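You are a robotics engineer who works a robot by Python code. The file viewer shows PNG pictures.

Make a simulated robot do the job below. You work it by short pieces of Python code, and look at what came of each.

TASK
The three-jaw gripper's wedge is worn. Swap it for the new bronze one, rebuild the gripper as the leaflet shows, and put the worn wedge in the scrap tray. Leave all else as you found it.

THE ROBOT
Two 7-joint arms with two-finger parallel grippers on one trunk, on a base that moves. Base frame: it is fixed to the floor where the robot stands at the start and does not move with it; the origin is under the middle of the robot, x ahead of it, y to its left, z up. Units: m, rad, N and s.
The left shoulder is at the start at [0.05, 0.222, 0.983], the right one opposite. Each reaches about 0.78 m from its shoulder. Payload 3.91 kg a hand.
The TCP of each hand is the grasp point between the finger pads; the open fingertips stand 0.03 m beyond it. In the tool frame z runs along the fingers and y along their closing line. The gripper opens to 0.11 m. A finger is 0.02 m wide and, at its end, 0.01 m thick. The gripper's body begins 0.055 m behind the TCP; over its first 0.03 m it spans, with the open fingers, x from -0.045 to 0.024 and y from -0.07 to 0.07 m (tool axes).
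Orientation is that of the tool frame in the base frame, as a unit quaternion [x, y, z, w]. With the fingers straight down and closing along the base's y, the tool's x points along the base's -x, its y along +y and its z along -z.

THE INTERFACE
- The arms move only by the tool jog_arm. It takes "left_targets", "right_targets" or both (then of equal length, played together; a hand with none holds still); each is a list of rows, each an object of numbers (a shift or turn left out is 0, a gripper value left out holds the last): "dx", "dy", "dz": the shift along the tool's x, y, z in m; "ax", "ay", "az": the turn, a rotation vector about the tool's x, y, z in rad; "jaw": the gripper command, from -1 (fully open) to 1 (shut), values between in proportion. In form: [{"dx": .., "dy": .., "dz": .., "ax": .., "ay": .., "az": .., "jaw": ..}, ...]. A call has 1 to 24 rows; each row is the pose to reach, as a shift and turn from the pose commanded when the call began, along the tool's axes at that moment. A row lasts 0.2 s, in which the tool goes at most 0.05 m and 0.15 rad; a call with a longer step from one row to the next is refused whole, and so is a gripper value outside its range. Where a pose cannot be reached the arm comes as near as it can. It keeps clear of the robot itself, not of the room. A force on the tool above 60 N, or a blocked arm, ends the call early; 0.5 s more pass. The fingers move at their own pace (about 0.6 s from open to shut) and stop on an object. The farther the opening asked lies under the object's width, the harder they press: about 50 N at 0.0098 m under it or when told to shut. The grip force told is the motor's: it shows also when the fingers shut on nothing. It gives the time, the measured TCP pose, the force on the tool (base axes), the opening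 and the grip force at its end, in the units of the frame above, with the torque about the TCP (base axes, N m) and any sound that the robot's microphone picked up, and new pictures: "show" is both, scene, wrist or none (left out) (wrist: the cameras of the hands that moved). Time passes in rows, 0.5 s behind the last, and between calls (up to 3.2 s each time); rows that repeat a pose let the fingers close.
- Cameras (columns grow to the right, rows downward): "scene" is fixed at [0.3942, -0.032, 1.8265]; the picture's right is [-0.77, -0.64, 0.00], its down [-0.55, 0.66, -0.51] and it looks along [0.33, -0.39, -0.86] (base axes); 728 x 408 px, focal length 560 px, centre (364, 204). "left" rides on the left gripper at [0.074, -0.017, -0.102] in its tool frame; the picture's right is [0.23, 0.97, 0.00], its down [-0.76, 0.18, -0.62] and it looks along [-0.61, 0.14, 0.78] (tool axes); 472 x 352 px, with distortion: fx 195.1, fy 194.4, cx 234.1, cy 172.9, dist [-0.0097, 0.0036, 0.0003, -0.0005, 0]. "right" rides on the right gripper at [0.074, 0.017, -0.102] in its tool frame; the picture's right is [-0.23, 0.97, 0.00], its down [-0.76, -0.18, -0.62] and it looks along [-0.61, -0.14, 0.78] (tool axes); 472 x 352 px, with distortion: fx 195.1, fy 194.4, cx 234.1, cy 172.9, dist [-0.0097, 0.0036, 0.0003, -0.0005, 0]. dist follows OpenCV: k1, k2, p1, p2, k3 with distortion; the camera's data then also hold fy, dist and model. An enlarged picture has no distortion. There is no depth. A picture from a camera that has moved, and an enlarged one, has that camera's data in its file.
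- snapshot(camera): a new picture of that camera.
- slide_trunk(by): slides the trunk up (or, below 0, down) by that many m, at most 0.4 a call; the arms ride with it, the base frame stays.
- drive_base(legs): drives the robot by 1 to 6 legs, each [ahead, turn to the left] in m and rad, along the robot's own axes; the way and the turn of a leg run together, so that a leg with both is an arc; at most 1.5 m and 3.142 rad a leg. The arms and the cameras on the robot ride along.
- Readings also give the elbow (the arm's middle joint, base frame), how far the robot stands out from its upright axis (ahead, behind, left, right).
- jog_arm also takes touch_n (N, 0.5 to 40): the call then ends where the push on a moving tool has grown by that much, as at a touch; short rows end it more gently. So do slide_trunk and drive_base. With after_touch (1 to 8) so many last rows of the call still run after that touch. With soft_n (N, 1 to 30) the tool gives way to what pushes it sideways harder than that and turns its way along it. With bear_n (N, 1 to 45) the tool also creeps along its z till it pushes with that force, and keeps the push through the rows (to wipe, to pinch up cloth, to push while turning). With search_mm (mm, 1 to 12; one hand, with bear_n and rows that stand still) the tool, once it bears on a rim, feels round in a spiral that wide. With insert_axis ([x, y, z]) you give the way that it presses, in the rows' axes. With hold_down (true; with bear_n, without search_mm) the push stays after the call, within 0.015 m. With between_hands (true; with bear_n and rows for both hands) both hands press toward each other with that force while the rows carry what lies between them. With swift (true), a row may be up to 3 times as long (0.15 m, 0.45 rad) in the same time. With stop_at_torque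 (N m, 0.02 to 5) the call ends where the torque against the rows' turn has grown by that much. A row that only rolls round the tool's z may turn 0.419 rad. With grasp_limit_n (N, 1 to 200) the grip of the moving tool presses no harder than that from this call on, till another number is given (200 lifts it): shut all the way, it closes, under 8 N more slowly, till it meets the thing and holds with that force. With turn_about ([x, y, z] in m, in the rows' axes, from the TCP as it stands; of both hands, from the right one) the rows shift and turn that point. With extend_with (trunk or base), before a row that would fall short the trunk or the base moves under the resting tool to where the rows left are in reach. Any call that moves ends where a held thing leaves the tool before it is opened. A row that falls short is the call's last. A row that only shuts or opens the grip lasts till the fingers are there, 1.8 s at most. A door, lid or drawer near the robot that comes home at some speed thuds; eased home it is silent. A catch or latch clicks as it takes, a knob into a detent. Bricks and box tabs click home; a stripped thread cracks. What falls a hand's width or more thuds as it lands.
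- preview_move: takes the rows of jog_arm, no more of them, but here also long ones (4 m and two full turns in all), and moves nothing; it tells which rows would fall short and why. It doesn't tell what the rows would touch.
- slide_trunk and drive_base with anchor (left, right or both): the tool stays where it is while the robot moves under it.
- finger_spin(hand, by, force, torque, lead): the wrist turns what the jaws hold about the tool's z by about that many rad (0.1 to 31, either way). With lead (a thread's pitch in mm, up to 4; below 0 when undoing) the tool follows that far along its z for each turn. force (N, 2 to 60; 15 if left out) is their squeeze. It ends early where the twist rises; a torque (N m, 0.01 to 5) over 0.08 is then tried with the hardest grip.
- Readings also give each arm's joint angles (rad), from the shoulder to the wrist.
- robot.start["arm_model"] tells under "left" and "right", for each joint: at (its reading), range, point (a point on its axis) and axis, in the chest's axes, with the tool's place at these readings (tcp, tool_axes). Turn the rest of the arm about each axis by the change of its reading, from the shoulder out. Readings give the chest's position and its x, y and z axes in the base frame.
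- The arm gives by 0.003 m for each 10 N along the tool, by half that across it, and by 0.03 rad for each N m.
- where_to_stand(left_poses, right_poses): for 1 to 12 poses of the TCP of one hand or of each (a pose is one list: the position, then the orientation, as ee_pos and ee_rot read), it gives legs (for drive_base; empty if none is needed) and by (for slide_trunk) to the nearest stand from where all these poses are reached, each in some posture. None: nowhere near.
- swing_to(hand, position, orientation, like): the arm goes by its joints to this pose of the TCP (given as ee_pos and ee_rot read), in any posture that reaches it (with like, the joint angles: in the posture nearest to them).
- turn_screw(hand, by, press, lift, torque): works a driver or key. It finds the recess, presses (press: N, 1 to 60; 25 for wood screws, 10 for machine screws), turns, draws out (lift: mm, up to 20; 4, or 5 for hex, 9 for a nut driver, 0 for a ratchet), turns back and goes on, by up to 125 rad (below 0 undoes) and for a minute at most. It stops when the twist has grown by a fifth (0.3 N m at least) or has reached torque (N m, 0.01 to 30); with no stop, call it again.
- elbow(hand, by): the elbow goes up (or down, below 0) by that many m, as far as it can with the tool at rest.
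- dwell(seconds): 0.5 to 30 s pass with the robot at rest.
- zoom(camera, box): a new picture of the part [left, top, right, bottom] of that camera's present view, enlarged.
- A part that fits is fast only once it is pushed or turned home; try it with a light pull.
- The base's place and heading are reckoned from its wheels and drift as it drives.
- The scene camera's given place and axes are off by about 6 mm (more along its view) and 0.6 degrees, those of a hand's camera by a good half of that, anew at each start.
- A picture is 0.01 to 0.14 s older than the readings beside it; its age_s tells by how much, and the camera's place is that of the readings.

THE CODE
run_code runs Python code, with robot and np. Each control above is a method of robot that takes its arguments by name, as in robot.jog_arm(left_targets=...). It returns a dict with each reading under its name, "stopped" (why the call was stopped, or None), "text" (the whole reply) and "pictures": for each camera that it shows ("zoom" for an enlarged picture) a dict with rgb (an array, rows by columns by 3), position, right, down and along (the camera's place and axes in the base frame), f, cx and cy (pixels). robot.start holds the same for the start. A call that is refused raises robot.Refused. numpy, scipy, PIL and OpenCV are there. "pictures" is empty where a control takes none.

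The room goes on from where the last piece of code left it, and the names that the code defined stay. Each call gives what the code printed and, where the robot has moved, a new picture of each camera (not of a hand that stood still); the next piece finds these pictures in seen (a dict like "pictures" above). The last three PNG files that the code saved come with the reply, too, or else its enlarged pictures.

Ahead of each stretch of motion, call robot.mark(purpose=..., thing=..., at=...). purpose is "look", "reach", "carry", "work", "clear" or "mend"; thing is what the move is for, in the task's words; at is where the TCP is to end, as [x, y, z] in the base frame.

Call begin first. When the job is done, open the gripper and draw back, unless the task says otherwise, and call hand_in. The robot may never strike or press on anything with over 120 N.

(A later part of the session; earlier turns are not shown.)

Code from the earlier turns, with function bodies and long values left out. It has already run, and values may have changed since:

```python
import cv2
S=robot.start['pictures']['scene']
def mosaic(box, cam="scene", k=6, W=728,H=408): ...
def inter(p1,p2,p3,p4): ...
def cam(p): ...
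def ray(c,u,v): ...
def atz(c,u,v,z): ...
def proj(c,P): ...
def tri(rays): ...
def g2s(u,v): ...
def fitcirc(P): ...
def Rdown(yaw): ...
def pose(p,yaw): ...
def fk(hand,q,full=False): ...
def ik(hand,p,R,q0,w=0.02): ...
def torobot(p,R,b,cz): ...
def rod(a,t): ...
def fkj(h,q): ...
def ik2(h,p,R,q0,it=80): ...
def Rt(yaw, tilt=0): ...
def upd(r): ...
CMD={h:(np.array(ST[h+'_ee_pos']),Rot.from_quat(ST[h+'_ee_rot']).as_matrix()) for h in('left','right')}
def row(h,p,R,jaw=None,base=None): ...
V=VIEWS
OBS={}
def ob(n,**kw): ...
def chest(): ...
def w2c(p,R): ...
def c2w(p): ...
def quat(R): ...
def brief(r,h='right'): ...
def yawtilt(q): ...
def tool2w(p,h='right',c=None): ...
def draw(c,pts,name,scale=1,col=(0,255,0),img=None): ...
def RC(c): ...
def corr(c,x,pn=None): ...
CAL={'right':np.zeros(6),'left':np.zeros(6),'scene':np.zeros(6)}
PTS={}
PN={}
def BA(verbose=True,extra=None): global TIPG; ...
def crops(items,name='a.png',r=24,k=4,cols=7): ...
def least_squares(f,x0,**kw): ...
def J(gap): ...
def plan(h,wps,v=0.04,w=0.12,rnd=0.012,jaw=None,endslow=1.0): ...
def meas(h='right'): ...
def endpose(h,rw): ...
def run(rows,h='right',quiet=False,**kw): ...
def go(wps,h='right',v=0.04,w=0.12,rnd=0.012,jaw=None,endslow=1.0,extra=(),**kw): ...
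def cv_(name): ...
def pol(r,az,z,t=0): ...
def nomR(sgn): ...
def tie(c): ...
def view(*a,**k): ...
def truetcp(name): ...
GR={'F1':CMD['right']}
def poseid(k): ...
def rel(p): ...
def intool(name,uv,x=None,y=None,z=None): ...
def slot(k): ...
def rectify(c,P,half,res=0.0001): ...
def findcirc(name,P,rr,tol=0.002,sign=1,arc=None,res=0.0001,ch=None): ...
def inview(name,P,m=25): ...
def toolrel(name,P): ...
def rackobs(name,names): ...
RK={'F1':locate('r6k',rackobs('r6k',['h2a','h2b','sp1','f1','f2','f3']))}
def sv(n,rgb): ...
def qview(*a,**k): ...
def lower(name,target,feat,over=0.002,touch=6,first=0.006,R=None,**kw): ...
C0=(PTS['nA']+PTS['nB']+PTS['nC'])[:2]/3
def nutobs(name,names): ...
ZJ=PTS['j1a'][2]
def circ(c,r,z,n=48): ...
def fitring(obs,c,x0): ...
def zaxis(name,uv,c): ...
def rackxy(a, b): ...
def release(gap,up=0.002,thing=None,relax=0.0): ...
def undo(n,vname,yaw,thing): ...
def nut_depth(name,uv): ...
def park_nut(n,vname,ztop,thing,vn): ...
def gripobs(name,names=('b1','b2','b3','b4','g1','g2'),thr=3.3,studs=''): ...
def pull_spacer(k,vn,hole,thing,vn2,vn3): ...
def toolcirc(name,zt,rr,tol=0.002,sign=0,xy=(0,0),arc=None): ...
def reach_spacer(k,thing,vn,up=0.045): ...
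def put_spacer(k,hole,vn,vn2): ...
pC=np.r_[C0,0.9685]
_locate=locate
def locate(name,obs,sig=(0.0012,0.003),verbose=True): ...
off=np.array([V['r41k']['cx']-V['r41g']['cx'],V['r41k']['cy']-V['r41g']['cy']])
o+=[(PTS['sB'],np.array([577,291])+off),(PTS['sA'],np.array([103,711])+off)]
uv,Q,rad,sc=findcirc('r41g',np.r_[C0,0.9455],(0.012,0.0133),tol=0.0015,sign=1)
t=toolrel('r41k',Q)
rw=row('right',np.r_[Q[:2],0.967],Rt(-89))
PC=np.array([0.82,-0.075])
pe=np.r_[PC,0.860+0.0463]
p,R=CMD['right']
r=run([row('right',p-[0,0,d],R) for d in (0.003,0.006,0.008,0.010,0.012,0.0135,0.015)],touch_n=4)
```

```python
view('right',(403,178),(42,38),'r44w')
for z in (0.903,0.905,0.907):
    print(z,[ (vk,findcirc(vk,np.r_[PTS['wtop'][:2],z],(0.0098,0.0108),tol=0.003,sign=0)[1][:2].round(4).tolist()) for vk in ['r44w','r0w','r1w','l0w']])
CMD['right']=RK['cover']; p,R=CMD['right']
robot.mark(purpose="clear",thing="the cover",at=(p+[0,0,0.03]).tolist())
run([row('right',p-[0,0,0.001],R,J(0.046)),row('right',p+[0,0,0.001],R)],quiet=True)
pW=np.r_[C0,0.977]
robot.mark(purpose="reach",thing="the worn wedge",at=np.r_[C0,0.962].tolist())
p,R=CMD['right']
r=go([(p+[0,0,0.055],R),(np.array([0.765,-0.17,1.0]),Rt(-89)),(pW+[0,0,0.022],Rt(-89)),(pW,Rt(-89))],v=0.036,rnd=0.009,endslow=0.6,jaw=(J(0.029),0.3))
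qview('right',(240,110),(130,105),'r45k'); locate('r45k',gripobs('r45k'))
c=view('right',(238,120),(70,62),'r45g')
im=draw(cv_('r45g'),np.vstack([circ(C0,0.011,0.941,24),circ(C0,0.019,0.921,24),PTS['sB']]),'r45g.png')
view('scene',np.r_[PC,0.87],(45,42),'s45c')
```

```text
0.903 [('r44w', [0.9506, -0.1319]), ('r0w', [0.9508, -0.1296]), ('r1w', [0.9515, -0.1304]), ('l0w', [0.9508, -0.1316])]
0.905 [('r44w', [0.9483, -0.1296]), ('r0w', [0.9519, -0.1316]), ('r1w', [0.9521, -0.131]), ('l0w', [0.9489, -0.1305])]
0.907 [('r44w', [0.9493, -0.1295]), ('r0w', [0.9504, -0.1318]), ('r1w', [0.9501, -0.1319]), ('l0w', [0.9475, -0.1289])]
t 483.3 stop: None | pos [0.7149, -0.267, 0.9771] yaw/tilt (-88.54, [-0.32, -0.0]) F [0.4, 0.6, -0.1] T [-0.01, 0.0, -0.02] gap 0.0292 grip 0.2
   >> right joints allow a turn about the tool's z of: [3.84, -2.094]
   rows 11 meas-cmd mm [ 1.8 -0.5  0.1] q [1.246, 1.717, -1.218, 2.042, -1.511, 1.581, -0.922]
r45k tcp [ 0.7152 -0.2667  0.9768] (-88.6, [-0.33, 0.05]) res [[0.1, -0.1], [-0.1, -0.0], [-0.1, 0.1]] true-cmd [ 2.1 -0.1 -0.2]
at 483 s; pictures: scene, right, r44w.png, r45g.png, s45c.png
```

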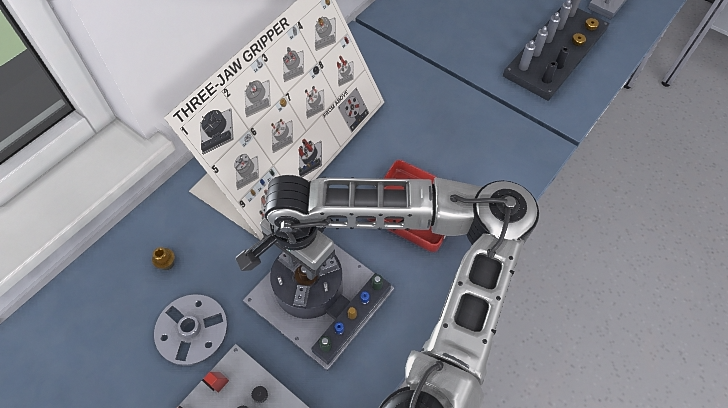

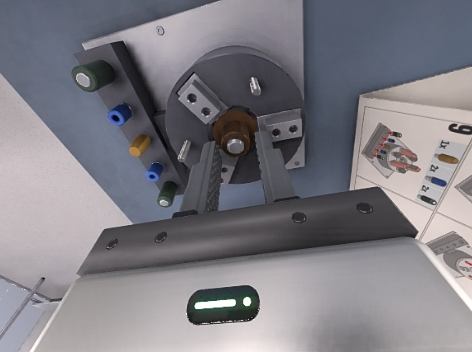

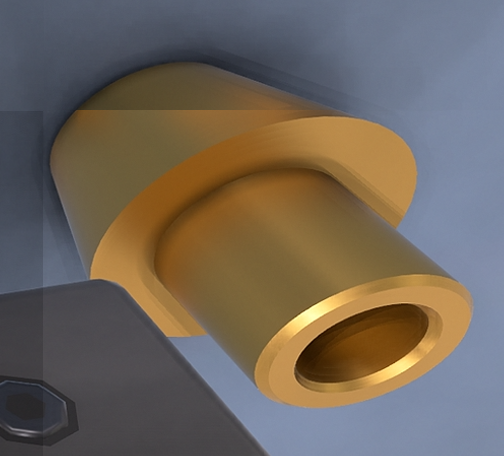

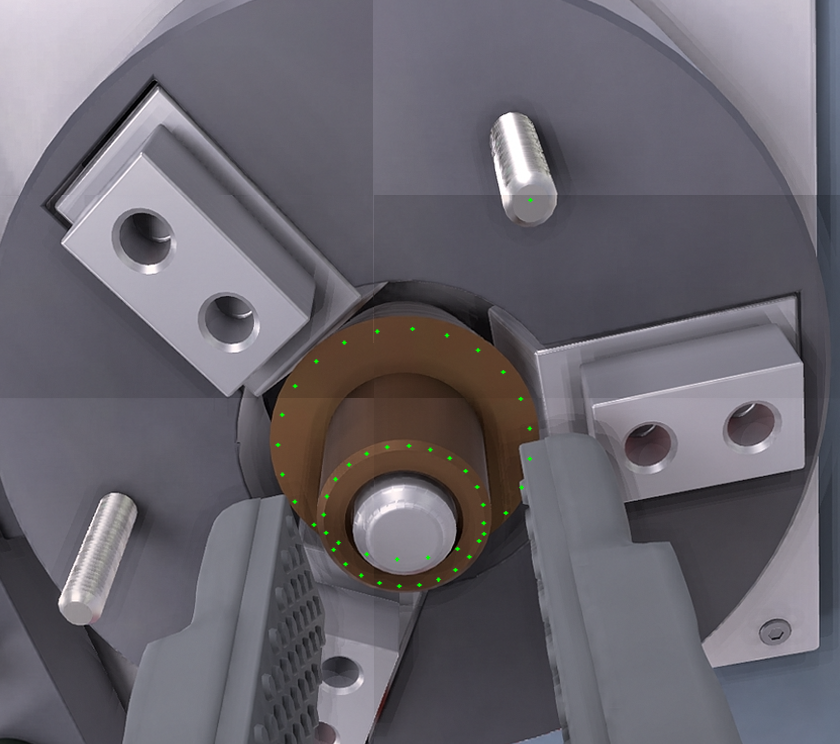

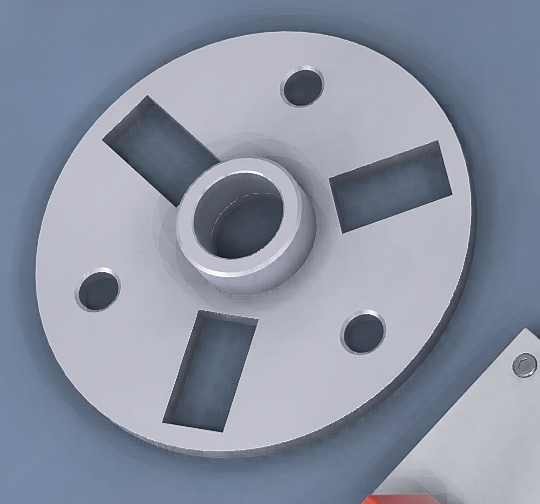

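```python
print('old neck top',fitring({'r45g':[(405,439),(318,512),(402,591),(491,515)],'s44':[(202,214),(286,214),(243,252)]},C0,[0.012,0.941]))
print('old flange',fitring({'r45g':[(405,315),(271,440),(539,425),(320,343),(495,343)],'s44':[(180,245),(250,307),(320,243)]},C0,[0.02,0.92]))
print('rod',zaxis('r45g',(405,537),C0), 'body top',fitring({'r45g':[(828,380),(680,63),(60,135)],'s44':[(35,235),(250,448),(470,240)]},C0,[0.063,0.921]))
JH0={}
for n,uv in dict(j1a=(650,447),j1b=(753,426),j2a=(229,322),j2b=(143,241),j3a=(340,676)).items():
    h=atz(cv_('r45g'),*uv,ZJ); d=h[:2]-C0; print(n,h.round(4),np.linalg.norm(d).round(4),np.degrees(np.arctan2(d[1],d[0])).round(2))
ob('wtop',r44w=(363,345)); P_,e=tri([ray(cv_(k),*uv) for k,uv in OBS['wtop'].items()]); print('new wedge top',P_,e); WN=P_
print('new flange',fitring({'r44w':[(91,275),(215,142),(330,116),(416,175)],'r0w':[(84,128),(163,128),(122,95)]},WN,[0.02,0.884]))
CMD['right']=truetcp('r45k'); p,R=CMD['right']
rows=[row('right',np.r_[C0,z],Rt(-89),J(0.030) if False else None) for z in (0.9755,0.973,0.969,0.965,0.9625,0.962)]
r=run(rows,touch_n=5)
assert not r['stopped']
qview('right',(240,110),(130,105),'r46k'); locate('r46k',gripobs('r46k')); print(toolrel('r46k',np.r_[C0,0.941]))
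```

```text
old neck top (array([0.012 , 0.9407]), array([-0.3, -0.3,  0.1,  0. , -0.1,  0.1,  0.4]))
old flange (array([0.0204, 0.9191]), array([-0.2, -0.2,  0.2, -0.2,  0.4, -0. ,  0. ,  0.1]))
rod (np.float64(0.9459125295815164), np.float64(0.00022258120336971887)) body top (array([0.0629, 0.9187]), array([ 0. , -0.6, -0.5, -0. , -0.1,  1.2]))
j1a [ 0.7478 -0.2662  0.9341] 0.0347 0.6
j1b [ 0.7617 -0.2658  0.9341] 0.0486 0.84
j2a [ 0.6961 -0.2376  0.9341] 0.0336 120.49
j2b [ 0.6886 -0.2256  0.9341] 0.0476 120.91
j3a [ 0.6967 -0.2964  0.9341] 0.0341 -118.79
new wedge top [ 0.95091967 -0.13150149  0.90491097] [0.00015790657990728875, 0.00022899162413483632, 0.00023925235976327548, 0.00015488457284612155]
new flange (array([0.0203, 0.883 ]), array([-0.1,  0.5,  0.2,  0.1, -0.1,  0.2, -0.8]))
t 484.8 stop: None | pos [0.7129, -0.2663, 0.9639] yaw/tilt (-89.11, [0.41, -0.08]) F [0.2, -1.0, -0.4] T [-0.03, 0.04, -0.01] gap 0.0292 grip 0.1
   >> right joints allow a turn about the tool's z of: [3.84, -2.094]
   rows 6 meas-cmd mm [-0.2  0.2  1.9] q [1.222, 1.73, -1.246, 2.061, -1.538, 1.524, -0.906]
r46k tcp [ 0.7129 -0.2662  0.9632] (-89.1, [0.45, -0.08]) res [[0.2, -0.1], [-0.2, -0.0]] true-cmd [-0.2  0.3  1.2]
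[-0.25  0.05 22.2 ]
at 485 s; pictures: scene, right, 1180_zoom.png, 1181_zoom.png, 1182_zoom.png
```

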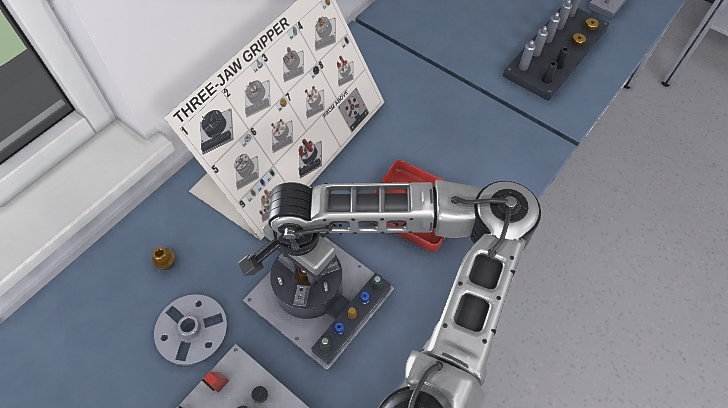

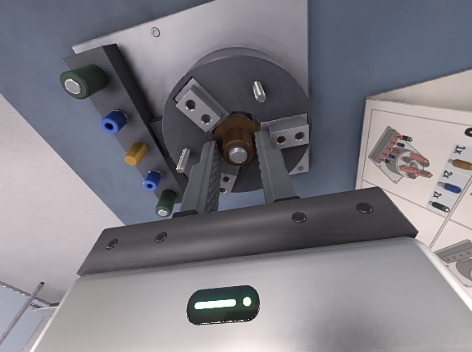

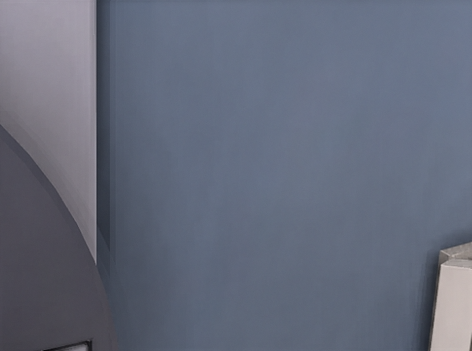

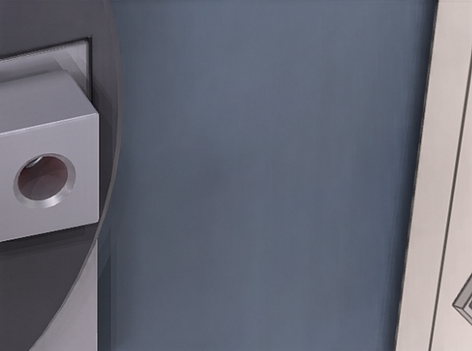

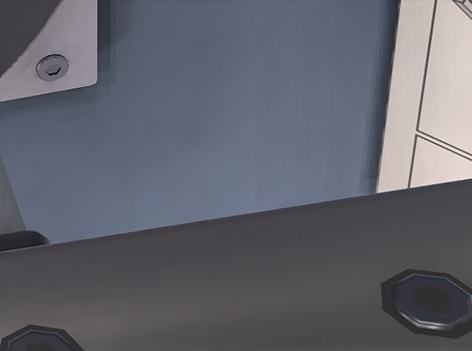

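```python
p,R=CMD['right']; rw=row('right',p,R)
r=run([dict(rw,jaw=1.0),dict(rw,jaw=1.0)])
assert np.linalg.norm(r['right_wrist_force'])<8
TR=np.array([0.672,-0.525])
robot.mark(purpose="carry",thing="the worn wedge",at=[TR[0],TR[1],0.932])
r=go([(p+[0,0,0.060],R)],v=0.005,touch_n=18,endslow=2.5)
qview('right',(240,110),(130,105),'r47k'); locate('r47k',gripobs('r47k'))
c=view('right',(238,115),(50,50),'r47g'); view('scene',np.r_[C0,0.94],(35,32),'s47')
Sc=corr(S,CAL['scene'])
print([atz(Sc,u,v,0.89).round(3) for u,v in [(398,159),(467,192),(436,247),(364,208)]],atz(Sc,416,208,0.862))
```

```text
t 485.6 stop: None | pos [0.7128, -0.2663, 0.9639] yaw/tilt (-89.11, [0.41, -0.08]) F [0.2, -0.3, -0.9] T [0.03, 0.01, -0.01] gap 0.0235 grip 50.0
   >> right joints allow a turn about the tool's z of: [3.84, -2.094]
   rows 2 meas-cmd mm [-0.3  0.2  1.9] q [1.222, 1.731, -1.246, 2.061, -1.538, 1.524, -0.906]
t 488.6 stop: None | pos [0.7128, -0.2661, 1.0231] yaw/tilt (-89.11, [0.41, -0.08]) F [0.6, 0.1, -1.9] T [-0.02, 0.0, 0.0] gap 0.0235 grip 50.0
   >> right joints allow a turn about the tool's z of: [3.84, -2.094]
   rows 13 meas-cmd mm [-0.3  0.4  1.1] q [1.295, 1.712, -1.093, 2.039, -1.449, 1.731, -0.899]
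r47k tcp [ 0.7124 -0.266   1.0238] (-89.08, [0.39, -0.06]) res [[-0.0, -0.1], [0.0, 0.1], [-0.0, 0.2]] true-cmd [-0.7  0.5  1.8]
[array([ 0.752, -0.58 ,  0.89 ]), array([ 0.599, -0.605,  0.89 ]), array([ 0.576, -0.469,  0.89 ]), array([ 0.732, -0.447,  0.89 ])] [ 0.66219622 -0.5262079   0.862     ]
at 489 s; pictures: scene, right, r47g.png, s47.png
```

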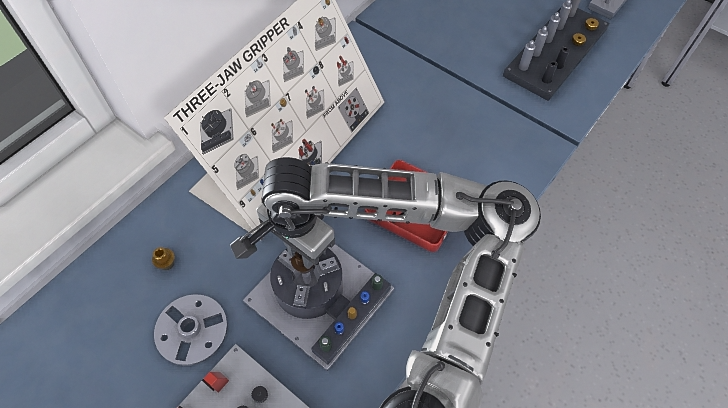

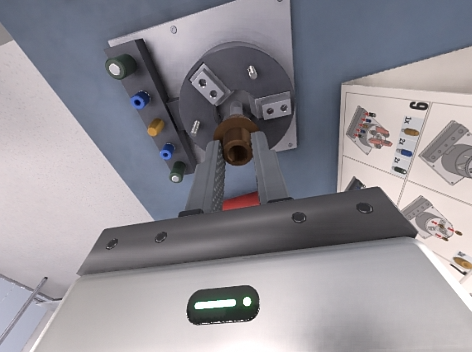

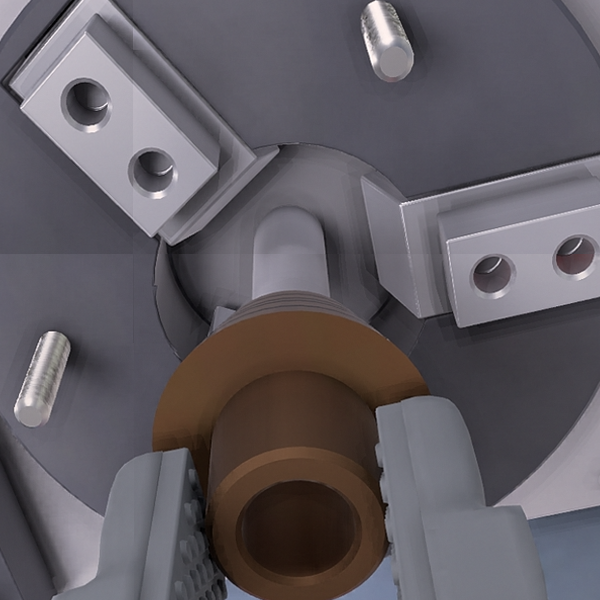

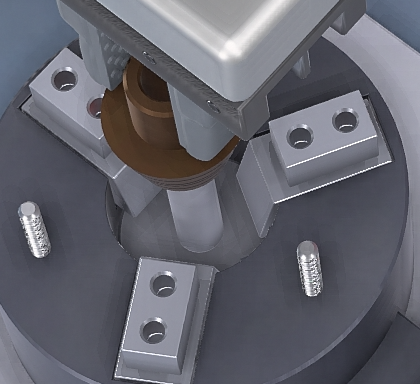

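```python
CMD['right']=truetcp('r47k'); p,R=CMD['right']
pe=np.array([0.666,-0.522,0.862+0.0685])
r=go([(p+[0,-0.004,0.008],R),(np.array([0.678,-0.46,1.025]),Rt(-89)),(pe+[0,0,0.05],Rt(-89)),(pe+[0,0,0.009],Rt(-89))],v=0.038,rnd=0.009,endslow=0.6)
p,R=CMD['right']
r=run([row('right',p-[0,0,d],R) for d in (0.003,0.006,0.008,0.010,0.012,0.0135,0.015)],touch_n=4)
view('scene',(416,205),(55,50),'s48')
```

```text
t 491.4 stop: None | pos [0.6653, -0.5227, 0.94] yaw/tilt (-89.03, [0.08, -0.24]) F [-0.1, 0.2, -2.4] T [0.0, 0.03, 0.0] gap 0.0235 grip 49.9
   >> right joints allow a turn about the tool's z of: [4.712, -1.047]
   rows 11 meas-cmd mm [-0.7 -0.7  0.5] q [1.319, 2.018, -1.518, 1.464, -1.447, 1.407, -1.805]
t 492.9 stop: stopped in row 5 (right hand): the force on the tool changed by as much as was asked; the commanded pose now lies on the row's line, as far along as the tool got | pos [0.6668, -0.5219, 0.9312] yaw/tilt (-89.19, [0.41, -0.24]) F [-0.1, -0.1, -0.6] T [-0.01, -0.01, -0.01] gap 0.0235 grip 49.5
   >> right joints allow a turn about the tool's z of: [4.887, -1.047]
   >> stopped in row 5 (right hand): the force on the tool changed by as much as was asked; the commanded pose now lies on the row's line, as far along as the tool got
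   rows 7 meas-cmd mm [0.8 0.1 6.7] q [1.316, 2.014, -1.543, 1.466, -1.442, 1.375, -1.803]
at 493 s; pictures: scene, right, s48.png
```

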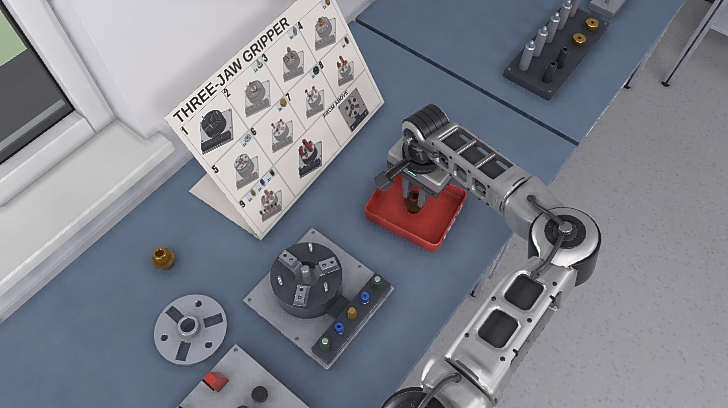

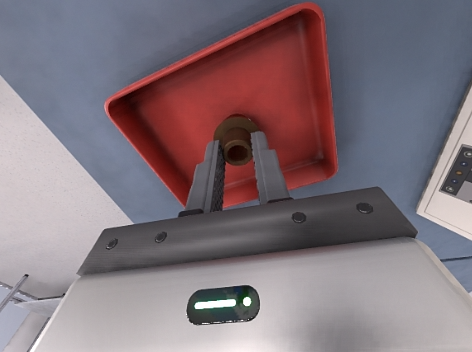

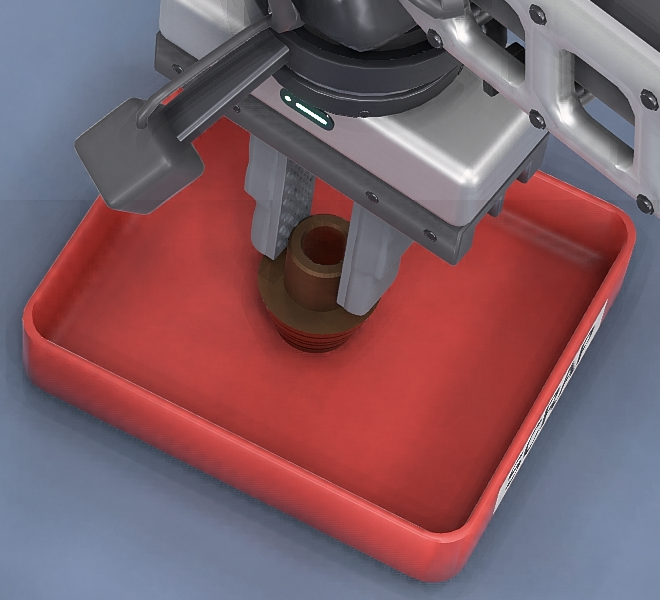

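```python
b0=atz(Sc,261,240,0.859); o,d=ray(Sc,164,117)
for z in np.arange(1.08,1.2,0.02): P_=atz(Sc,164,117,z); print(P_.round(3),np.linalg.norm(P_-b0).round(3),end=' | ')
print(b0)
release(0.036,thing="the worn wedge")
pW=np.r_[WN[:2],0.928]
p,R=CMD['right']
rows=plan('right',[(p+[0,0,0.06],R),(np.array([0.70,-0.33,1.01]),Rt(-89)),(np.array([0.79,-0.16,1.0]),Rt(-89)),(pW+[0,0,0.045],Rt(-89)),(pW,Rt(-89))],v=0.042,rnd=0.012,endslow=0.5)
pv=robot.preview_move(right_targets=rows); print(len(rows),pv['text'])
if pv['text'].startswith('every row'):
    robot.mark(purpose="reach",thing="the new bronze wedge",at=pW.tolist())
    r=run(rows)
    qview('right',(240,110),(130,105),'r49k'); c=view('right',(238,140),(45,45),'r49g')
    im=draw(cv_('r49g'),np.vstack([circ(WN,0.012,0.905,24),circ(WN,0.0203,0.883,24)]),'r49g.png'); print(toolrel('r49g',WN))
```

```text
[ 1.037 -0.283  1.08 ] 0.289 | [ 1.02  -0.276  1.1  ] 0.295 | [ 1.002 -0.269  1.12 ] 0.302 | [ 0.985 -0.262  1.14 ] 0.312 | [ 0.968 -0.255  1.16 ] 0.324 | [ 0.951 -0.249  1.18 ] 0.338 | [ 0.8501039  -0.27949721  0.859     ]
18 every row is in reach
t 497.9 stop: None | pos [0.9493, -0.1326, 0.9266] yaw/tilt (-89.03, [-0.24, -0.08]) F [0.0, 0.4, -0.4] T [0.01, 0.01, -0.05] gap 0.0364 grip 0.1
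   >> right joints allow a turn about the tool's z of: [4.189, -1.745]
   rows 18 meas-cmd mm [-1.6 -1.1 -1.4] q [1.372, 0.707, -1.216, 0.826, -1.833, 1.632, -1.159]
[ 1.33  1.24 21.01]
at 498 s; pictures: scene, right, r49g.png
```

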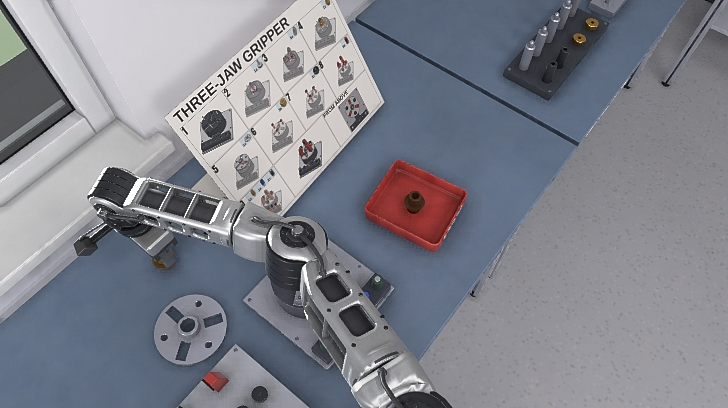

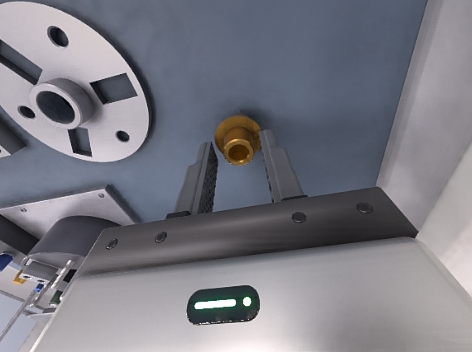

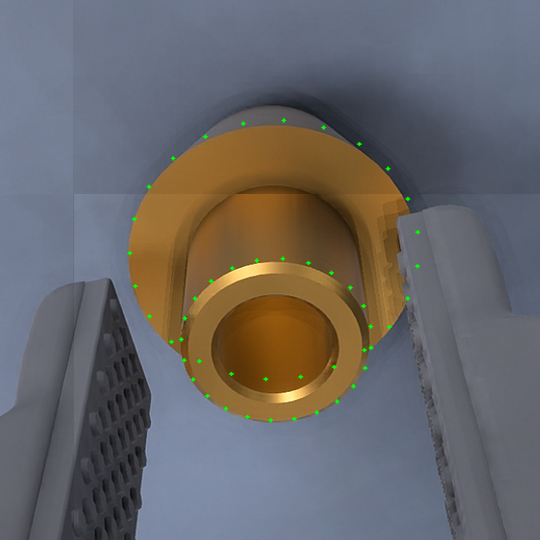

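```python
t=intool('r49g',(275,349),z=0.021); print(t)
p,R=CMD['right']; rw=row('right',p+R@np.array([t[0],t[1],0]),R)
r=run([dict(rw,jaw=J(0.031)),dict(rw,jaw=1.0),dict(rw,jaw=1.0),dict(rw,jaw=1.0)])
assert 0.022<r['right_finger_gap']<0.025
qview('right',(238,140),(45,45),'r50g')
CMD['right']=truetcp('r50g'); p,R=CMD['right']; zt=p[2]-0.905; print('top at',zt,toolcirc('r50g',zt,(0.0078,0.009)))
hov=np.r_[C0,0.946+0.009+0.046+zt]
robot.mark(purpose="carry",thing="the new bronze wedge",at=np.r_[C0,0.941+zt].tolist())
r=go([(p+[0,0,0.05],R),(np.array([0.83,-0.155,1.025]),Rt(-89)),(hov+[0.004,0.004,0.018],Rt(-89)),(hov,Rt(-89))],v=0.038,rnd=0.01,endslow=0.5)
qview('right',(240,110),(130,105),'r51k'); locate('r51k',gripobs('r51k'))
c=view('right',(238,120),(50,55),'r51g'); view('scene',np.r_[C0,0.95],(30,28),'s51')
print(toolcirc('r51g',zt,(0.0078,0.009)),toolrel('r51k',np.r_[C0,0.946]))
```

```text
[0.00044896 0.0009288  0.021     ]
t 499.0 stop: None | pos [0.9529, -0.1326, 0.9259] yaw/tilt (-89.03, [-0.24, -0.08]) F [-1.6, 0.4, 0.5] T [0.02, 0.07, -0.02] gap 0.023 grip 49.9
   >> right joints allow a turn about the tool's z of: [4.189, -1.745]
   rows 4 meas-cmd mm [ 1.1 -1.6 -2.1] q [1.374, 0.7, -1.218, 0.81, -1.833, 1.632, -1.168]
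top at 0.021353010579711063 (array([-0.00045, -0.00028,  0.02135]), np.float64(8.15), np.float64(3.13))
t 501.8 stop: None | pos [0.7115, -0.265, 1.0248] yaw/tilt (-89.03, [-0.08, -0.08]) F [0.0, 0.3, -1.4] T [0.02, 0.0, 0.0] gap 0.023 grip 50.0
   >> right joints allow a turn about the tool's z of: [3.84, -2.094]
   rows 12 meas-cmd mm [-1.6  1.5  2.4] q [1.286, 1.707, -1.075, 2.033, -1.438, 1.747, -0.897]
r51k tcp [ 0.7116 -0.2654  1.0232] (-89.1, [-0.15, -0.03]) res [[0.3, 0.1], [-0.3, -0.0], [0.2, -0.0], [-0.2, -0.1]] true-cmd [-1.5  1.1  0.9]
(array([-0.00045, -0.00028,  0.02135]), np.float64(8.12), np.float64(2.5)) [-1.08  1.65 77.23]
at 502 s; pictures: scene, right, r51g.png, s51.png
```

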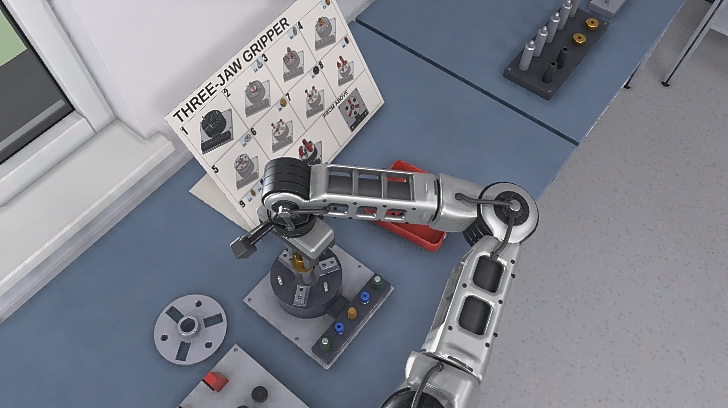

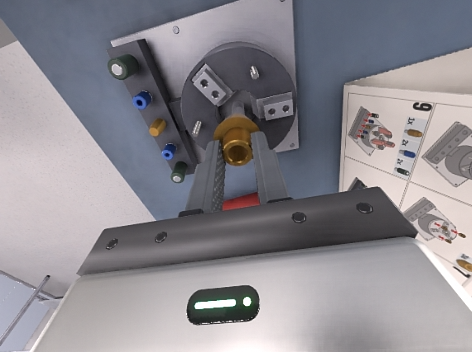

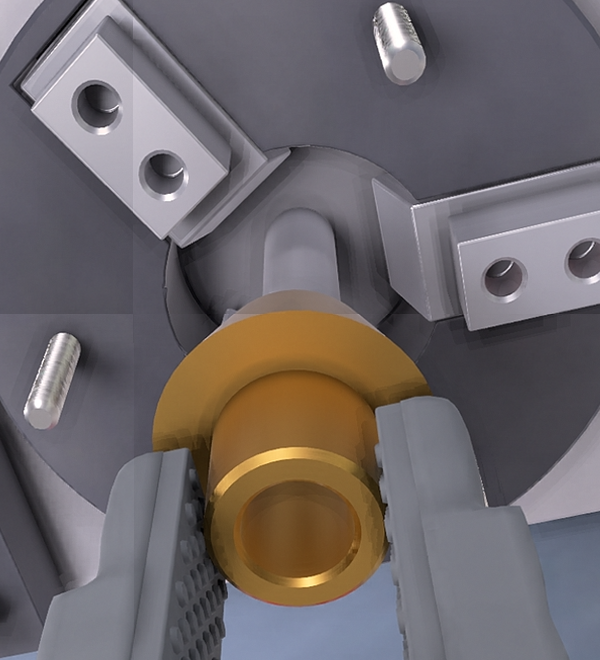

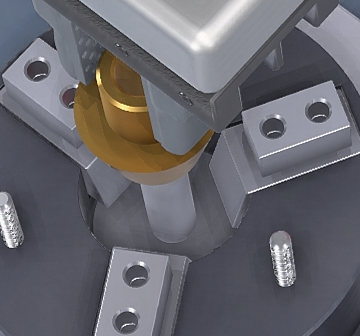

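```python
CMD['right']=truetcp('r51k'); p,R=CMD['right']
xy=np.array([0.7130,-0.2663]); zs=[1.0205,1.017,1.0135,1.010]+list(np.arange(1.005,0.967,-0.005))+[0.9665,0.964,0.962,0.9605]
r=run([row('right',np.r_[xy,z],Rt(-89)) for z in zs],touch_n=8)
qview('right',(240,110),(130,105),'r52k'); locate('r52k',gripobs('r52k'))
c=view('right',(238,120),(70,62),'r52g')
```

```text
t 505.2 stop: None | pos [0.7137, -0.2668, 0.9633] yaw/tilt (-89.03, [0.24, 0.25]) F [-0.4, -0.2, 3.0] T [-0.05, 0.09, -0.01] gap 0.023 grip 49.8
   >> right joints allow a turn about the tool's z of: [3.84, -2.094]
   rows 16 meas-cmd mm [ 0.7 -0.5  2.8] q [1.178, 1.733, -1.197, 2.054, -1.522, 1.524, -0.911]
r52k tcp [ 0.7133 -0.2668  0.9624] (-89.16, [0.24, 0.31]) res [[0.1, -0.1], [-0.2, 0.1]] true-cmd [ 0.3 -0.5  1.9]
at 505 s; pictures: scene, right, r52g.png
```

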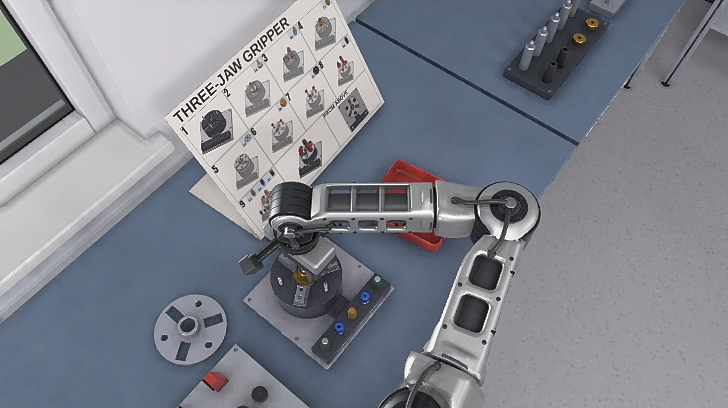

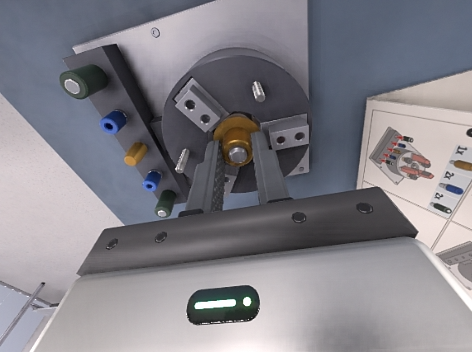

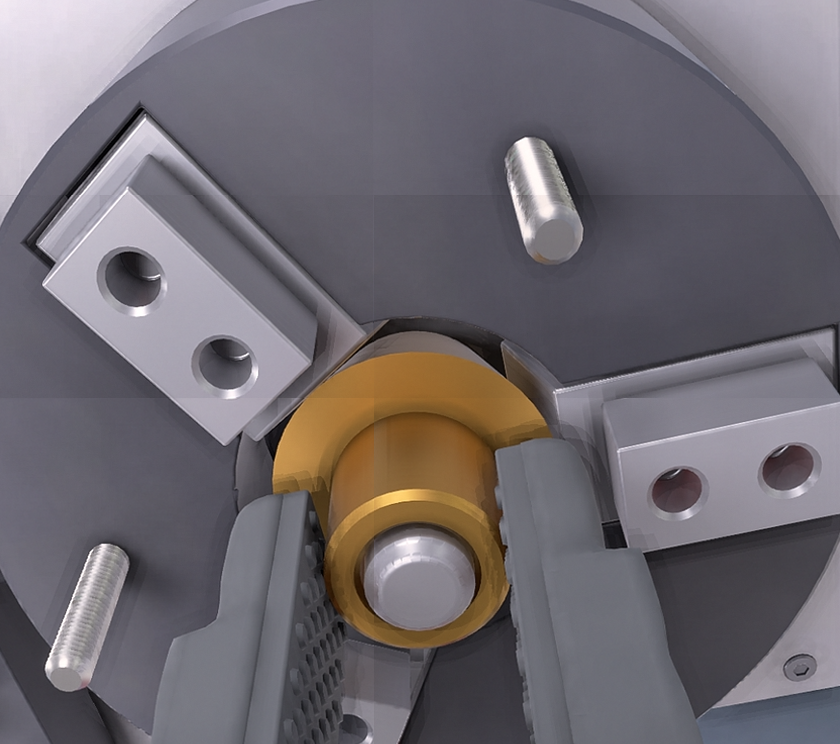

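```python
CMD['right']=(truetcp('r52k')[0]-[0,0,0.0015],CMD['right'][1])
release(0.029,thing="the new bronze wedge",relax=0.001,up=0.003)
pC=np.r_[RK['cover'][0][:2],0.9055]
robot.mark(purpose="reach",thing="the cover",at=pC.tolist())
p,R=CMD['right']
r=go([(p+[0,0,0.032],R),(np.array([0.78,-0.14,0.995]),Rt(-89)),(pC+[0,0,0.04],Rt(-89)),(pC,Rt(-89))],v=0.036,rnd=0.008,endslow=0.6,jaw=(J(0.047),0.22))
qview('right',(238,115),(90,80),'r53g')
CMD['right']=truetcp('r53g'); zt=CMD['right'][0][2]-(RK['cover'][0][2]-0.0228); print(zt)
print(toolcirc('r53g',zt,(0.0125,0.0131),tol=0.004,sign=1))
sv('a.png',cv2.resize(V['r53g']['rgb'],None,fx=.6,fy=.6,interpolation=cv2.INTER_AREA)); view('scene',np.r_[C0,0.93],(32,30),'s53')
```

```text
t 508.7 stop: None | pos [0.8204, -0.0753, 0.9053] yaw/tilt (-89.19, [0.16, 0.16]) F [0.0, -0.1, 0.1] T [0.02, 0.02, -0.02] gap 0.0471 grip 0.1
   >> right joints allow a turn about the tool's z of: [3.665, -2.269]
   rows 11 meas-cmd mm [ 1.2  0.2 -0.2] q [1.229, 0.97, -1.262, 1.648, -1.761, 1.604, -0.599]
0.022582317483433756
(array([ 1.500e-04, -5.000e-05,  2.258e-02]), np.float64(12.8), np.float64(3.64))
at 509 s; pictures: scene, right, a.png, s53.png
```

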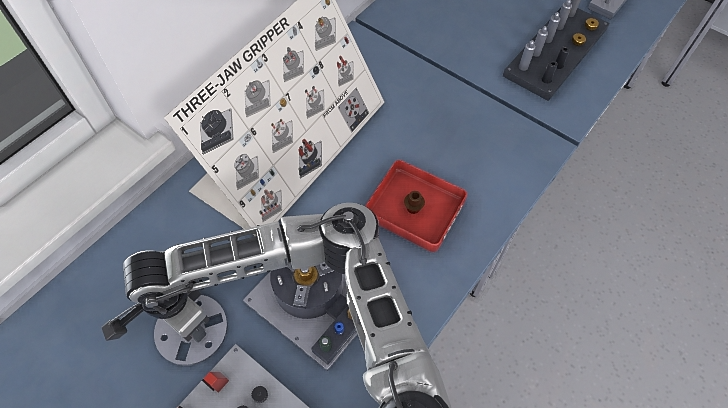

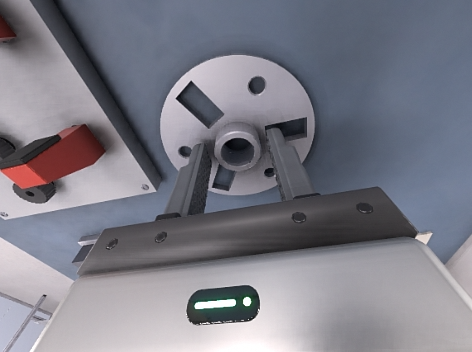

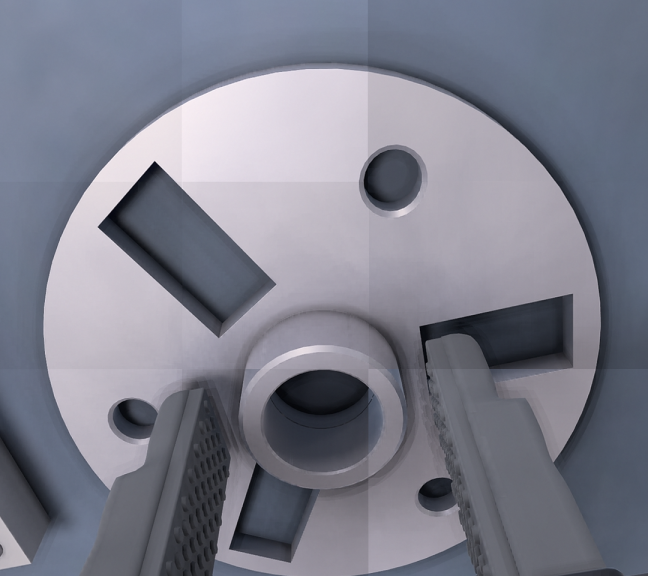

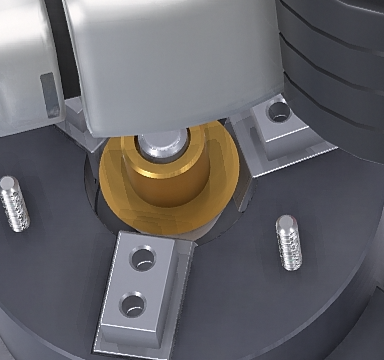

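```python
p,R=CMD['right']; rw=row('right',p,R)
r=run([dict(rw,jaw=1.0),dict(rw,jaw=1.0)]); assert 0.034<r['right_finger_gap']<0.037
robot.mark(purpose="carry",thing="the cover",at=GR['cover'][0].tolist())
hov=GR['cover'][0]+[0,0,0.034]
r=go([(p+[0,0,0.06],R),(np.array([0.805,-0.10,1.008]),Rt(-89)),(hov+[0.003,0.006,0.012],Rt(-89.1)),(hov,Rt(-89.1))],v=0.034,rnd=0.008,endslow=0.5)
qview('right',(240,110),(130,105),'r54k'); locate('r54k',gripobs('r54k'))
qview('right',(238,115),(90,80),'r54g')
def coverfeat(name,zt):
    p,R=truetcp(name); out=[]
    b=toolcirc(name,zt,(0.0125,0.0131),tol=0.002,sign=1); out.append(b[0]); print(name,b)
    for az in (60,180):
        xy=(pol(0.046,az,0)-np.r_[C0,0])@Rt(-89.1); h=toolcirc(name,zt+0.0175,(0.0063,0.0071),tol=0.002,sign=0,xy=xy[:2]); out.append(h[0]); print('   ',h)
    return np.array(out)
A=coverfeat('r42k',0.0228); A2=coverfeat('r43g',0.0228); B=coverfeat('r54g',0.0228)
print((B-A)[:,:2]*1e3)
sv('a.png',cv2.resize(cv2.addWeighted(V['r43g']['rgb'],.5,V['r54g']['rgb'],.5,0),None,fx=.8,fy=.8,interpolation=cv2.INTER_AREA))
print(GR['cover'][0],yawtilt(quat(GR['cover'][1])))
```

```text
t 509.5 stop: None | pos [0.8202, -0.0756, 0.9056] yaw/tilt (-89.19, [0.16, 0.16]) F [0.6, 0.1, 0.4] T [-0.08, 0.1, 0.02] gap 0.0355 grip 50.5
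   >> right joints allow a turn about the tool's z of: [3.665, -2.269]
   rows 2 meas-cmd mm [0.5 0.3 0.3] q [1.229, 0.97, -1.26, 1.649, -1.761, 1.604, -0.599]
t 512.3 stop: None | pos [0.7139, -0.2673, 1.003] yaw/tilt (-89.35, [0.0, 0.0]) F [0.2, 0.3, -3.1] T [0.01, 0.02, -0.02] gap 0.0355 grip 50.2
   >> right joints allow a turn about the tool's z of: [3.84, -2.094]
   rows 12 meas-cmd mm [ 1.4 -0.6  0.7] q [1.269, 1.716, -1.129, 2.037, -1.468, 1.681, -0.906]
r54k tcp [ 0.7138 -0.2669  1.0029] (-89.25, [-0.07, 0.02]) res [[-0.1, -0.0], [0.2, 0.0]] true-cmd [ 1.3 -0.2  0.7]
r42k (array([ 5.00e-05, -1.70e-04,  2.28e-02]), np.float64(12.8), np.float64(4.19))
    (array([0.0399 , 0.02303, 0.0403 ]), np.float64(6.68), np.float64(3.72))
    (array([ 0.00043, -0.04669,  0.0403 ]), np.float64(6.3), np.float64(3.54))
r43g (array([ 8.00e-05, -1.70e-04,  2.28e-02]), np.float64(12.82), np.float64(3.24))
    (array([0.03993, 0.02301, 0.0403 ]), np.float64(6.65), np.float64(3.39))
    (array([ 0.00028, -0.04667,  0.0403 ]), np.float64(6.38), np.float64(3.14))
r54g (array([ 0.00035, -0.00017,  0.0228 ]), np.float64(12.85), np.float64(3.17))
    (array([0.0402 , 0.02293, 0.0403 ]), np.float64(6.68), np.float64(3.36))
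    (array([ 0.00038, -0.04682,  0.0403 ]), np.float64(6.42), np.float64(3.13))
[[ 0.3   0.  ]
 [ 0.3  -0.1 ]
 [-0.05 -0.13]]
[ 0.71251164 -0.26670428  0.96827023] (-89.18, [0.05, 0.29])
at 512 s; pictures: scene, right, a.png
```

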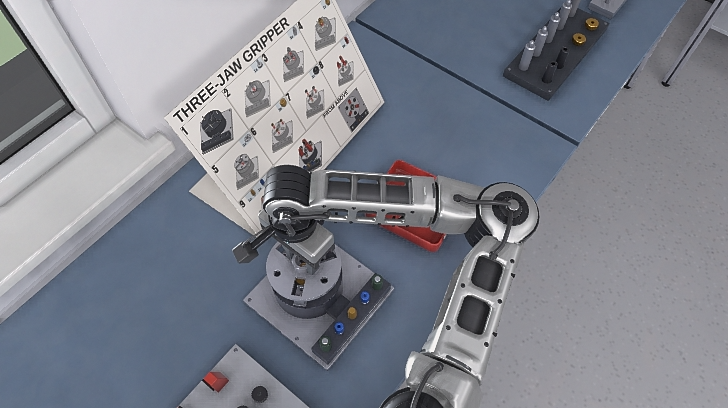

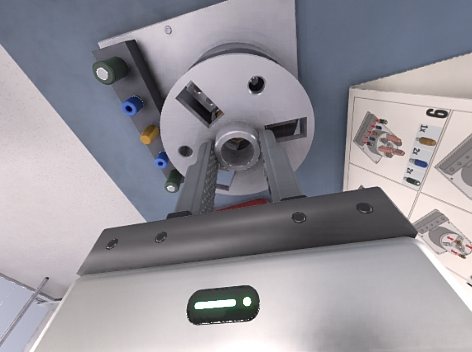

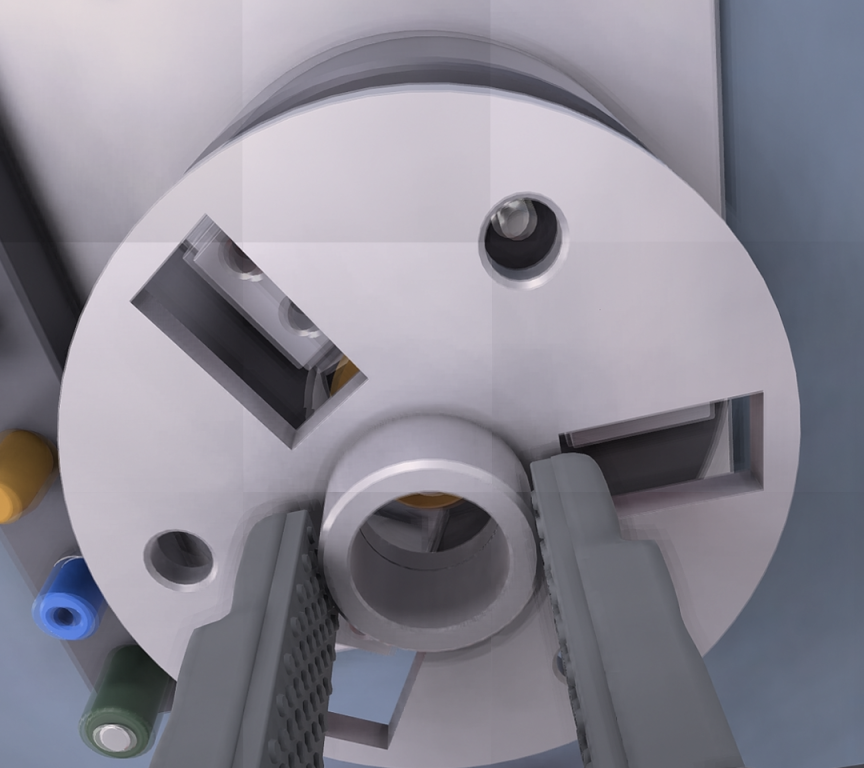

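```python
CMD['right']=truetcp('r54k')
xy=np.array([0.7129,-0.2668]); zs=[1.000,0.9965,0.993,0.989,0.985,0.9815,0.978,0.9745,0.971,0.9685,0.9665,0.965]
r=run([row('right',np.r_[xy,z],Rt(-89.15)) for z in zs],touch_n=8)
qview('right',(240,110),(130,105),'r55k'); locate('r55k',gripobs('r55k'))
c=qview('right',(238,115),(75,70),'r55g'); sv('a.png',cv2.resize(c['rgb'],None,fx=.8,fy=.8,interpolation=cv2.INTER_AREA))
```

```text
t 515.6 stop: stopped in row 12 (right hand): the force on the tool changed by as much as was asked; the commanded pose now lies on the row's line, as far along as the tool got | pos [0.712, -0.2652, 0.9684] yaw/tilt (-88.87, [0.16, -0.16]) F [-0.6, -0.2, -2.0] T [-0.04, -0.1, 0.05] gap 0.0355 grip 50.2
   >> right joints allow a turn about the tool's z of: [3.84, -2.094]
   >> stopped in row 12 (right hand): the force on the tool changed by as much as was asked; the commanded pose now lies on the row's line, as far along as the tool got
   rows 12 meas-cmd mm [-0.9  1.6  3.4] q [1.206, 1.73, -1.196, 2.061, -1.518, 1.557, -0.906]
r55k tcp [ 0.7125 -0.2658  0.9682] (-88.91, [0.19, -0.15]) res [[0.3, -0.0], [-0.2, -0.0]] true-cmd [ 0.5 -0.6 -0.2]
at 516 s; pictures: scene, right, a.png
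```

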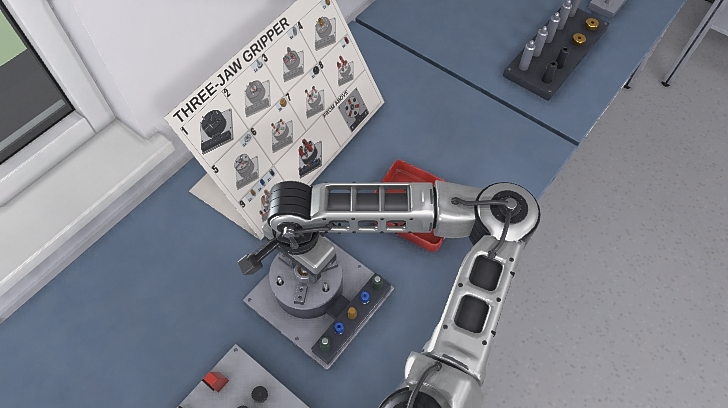

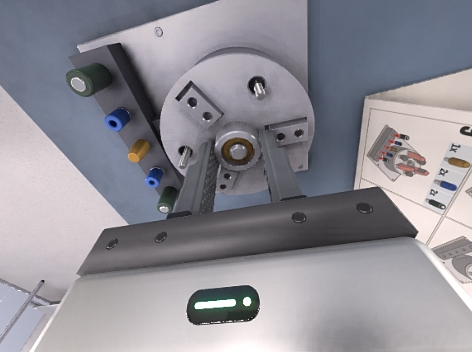

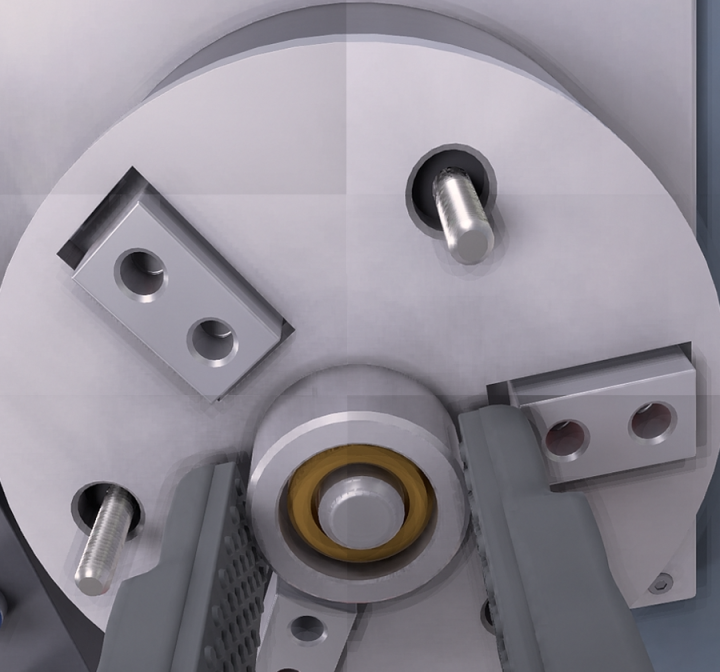

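```python
def coverpose(name,ks=('B','A')):
    out={}
    uv,Q,rad,sc=findcirc(name,np.r_[C0,0.9455],(0.0126,0.013),tol=0.002,sign=1); out['boss']=(Q-np.r_[C0,0.9455])[:2]*1e3
    for k in ks:
        uv,Q,rad,sc=findcirc(name,np.r_[PTS['s'+k][:2],0.928],(0.0065,0.0069),tol=0.002,sign=0); out[k]=(Q-PTS['s'+k])[:2]*1e3
    print(name,{k:v.round(2).tolist() for k,v in out.items()}); return out
a=coverpose('r41g'); a=coverpose('r42k'); b=coverpose('r55g')
print(atz(cv_('r55g'),470/.8,245/.8,0.9485)-PTS['sB'],atz(cv_('r55g'),91/.8,584/.8,0.9485)-PTS['sA'])
print('holes by eye',atz(cv_('r55g'),451/.8,191/.8,0.928)-PTS['sB'],atz(cv_('r55g'),108/.8,512/.8,0.928)-PTS['sA'])
sv('a.png',V['r55g']['rgb'][160:360,480:660])
```

```text
r41g {'boss': [-0.08, -0.2], 'B': [-0.23, -0.25], 'A': [-0.4, -0.2]}
r42k {'boss': [-0.72, 0.0], 'B': [-0.43, -0.12], 'A': [-0.85, 0.35]}
r55g {'boss': [-0.65, 0.98], 'B': [-0.67, 1.02], 'A': [-0.77, 0.98]}
[-0.00026226 -0.00021444  0.        ] [ 6.29257103e-05 -1.11845109e-04  0.00000000e+00]
holes by eye [-0.00058452  0.00129563 -0.0205    ] [-0.00067874  0.00113738 -0.0205    ]
at 516 s; pictures: a.png
```

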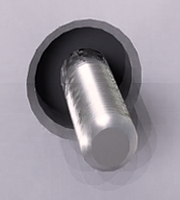

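```python
p,R=truetcp('r55k'); CMD['right']=(p,R)
robot.mark(purpose="carry",thing="the cover",at=(p+[0.0006,-0.0011,0]).tolist())
r=run([row('right',p+[0.0006,-0.0012,0],R),row('right',p+[0.0006,-0.0012,-0.0006],R)])
qview('right',(240,110),(130,105),'r56k'); locate('r56k',gripobs('r56k'))
b=coverpose('r56k'); sv('a.png',V['r56k']['rgb'][380:620,780:1000])
```

```text
t 516.3 stop: None | pos [0.7122, -0.2667, 0.9683] yaw/tilt (-89.03, [0.08, -0.24]) F [0.8, 0.2, -0.2] T [0.01, -0.11, -0.03] gap 0.0355 grip 49.7
   >> right joints allow a turn about the tool's z of: [3.84, -2.094]
   rows 2 meas-cmd mm [-0.9  0.3  0.7] q [1.204, 1.731, -1.197, 2.059, -1.52, 1.555, -0.906]
r56k tcp [ 0.7127 -0.2666  0.968 ] (-89.11, [0.18, -0.18]) res [[0.2, -0.1], [-0.2, 0.1]] true-cmd [-0.4  0.4  0.4]
r56k {'boss': [-0.43, 0.3], 'B': [-0.33, 0.18], 'A': [-0.55, 0.38]}
at 516 s; pictures: scene, a.png
```

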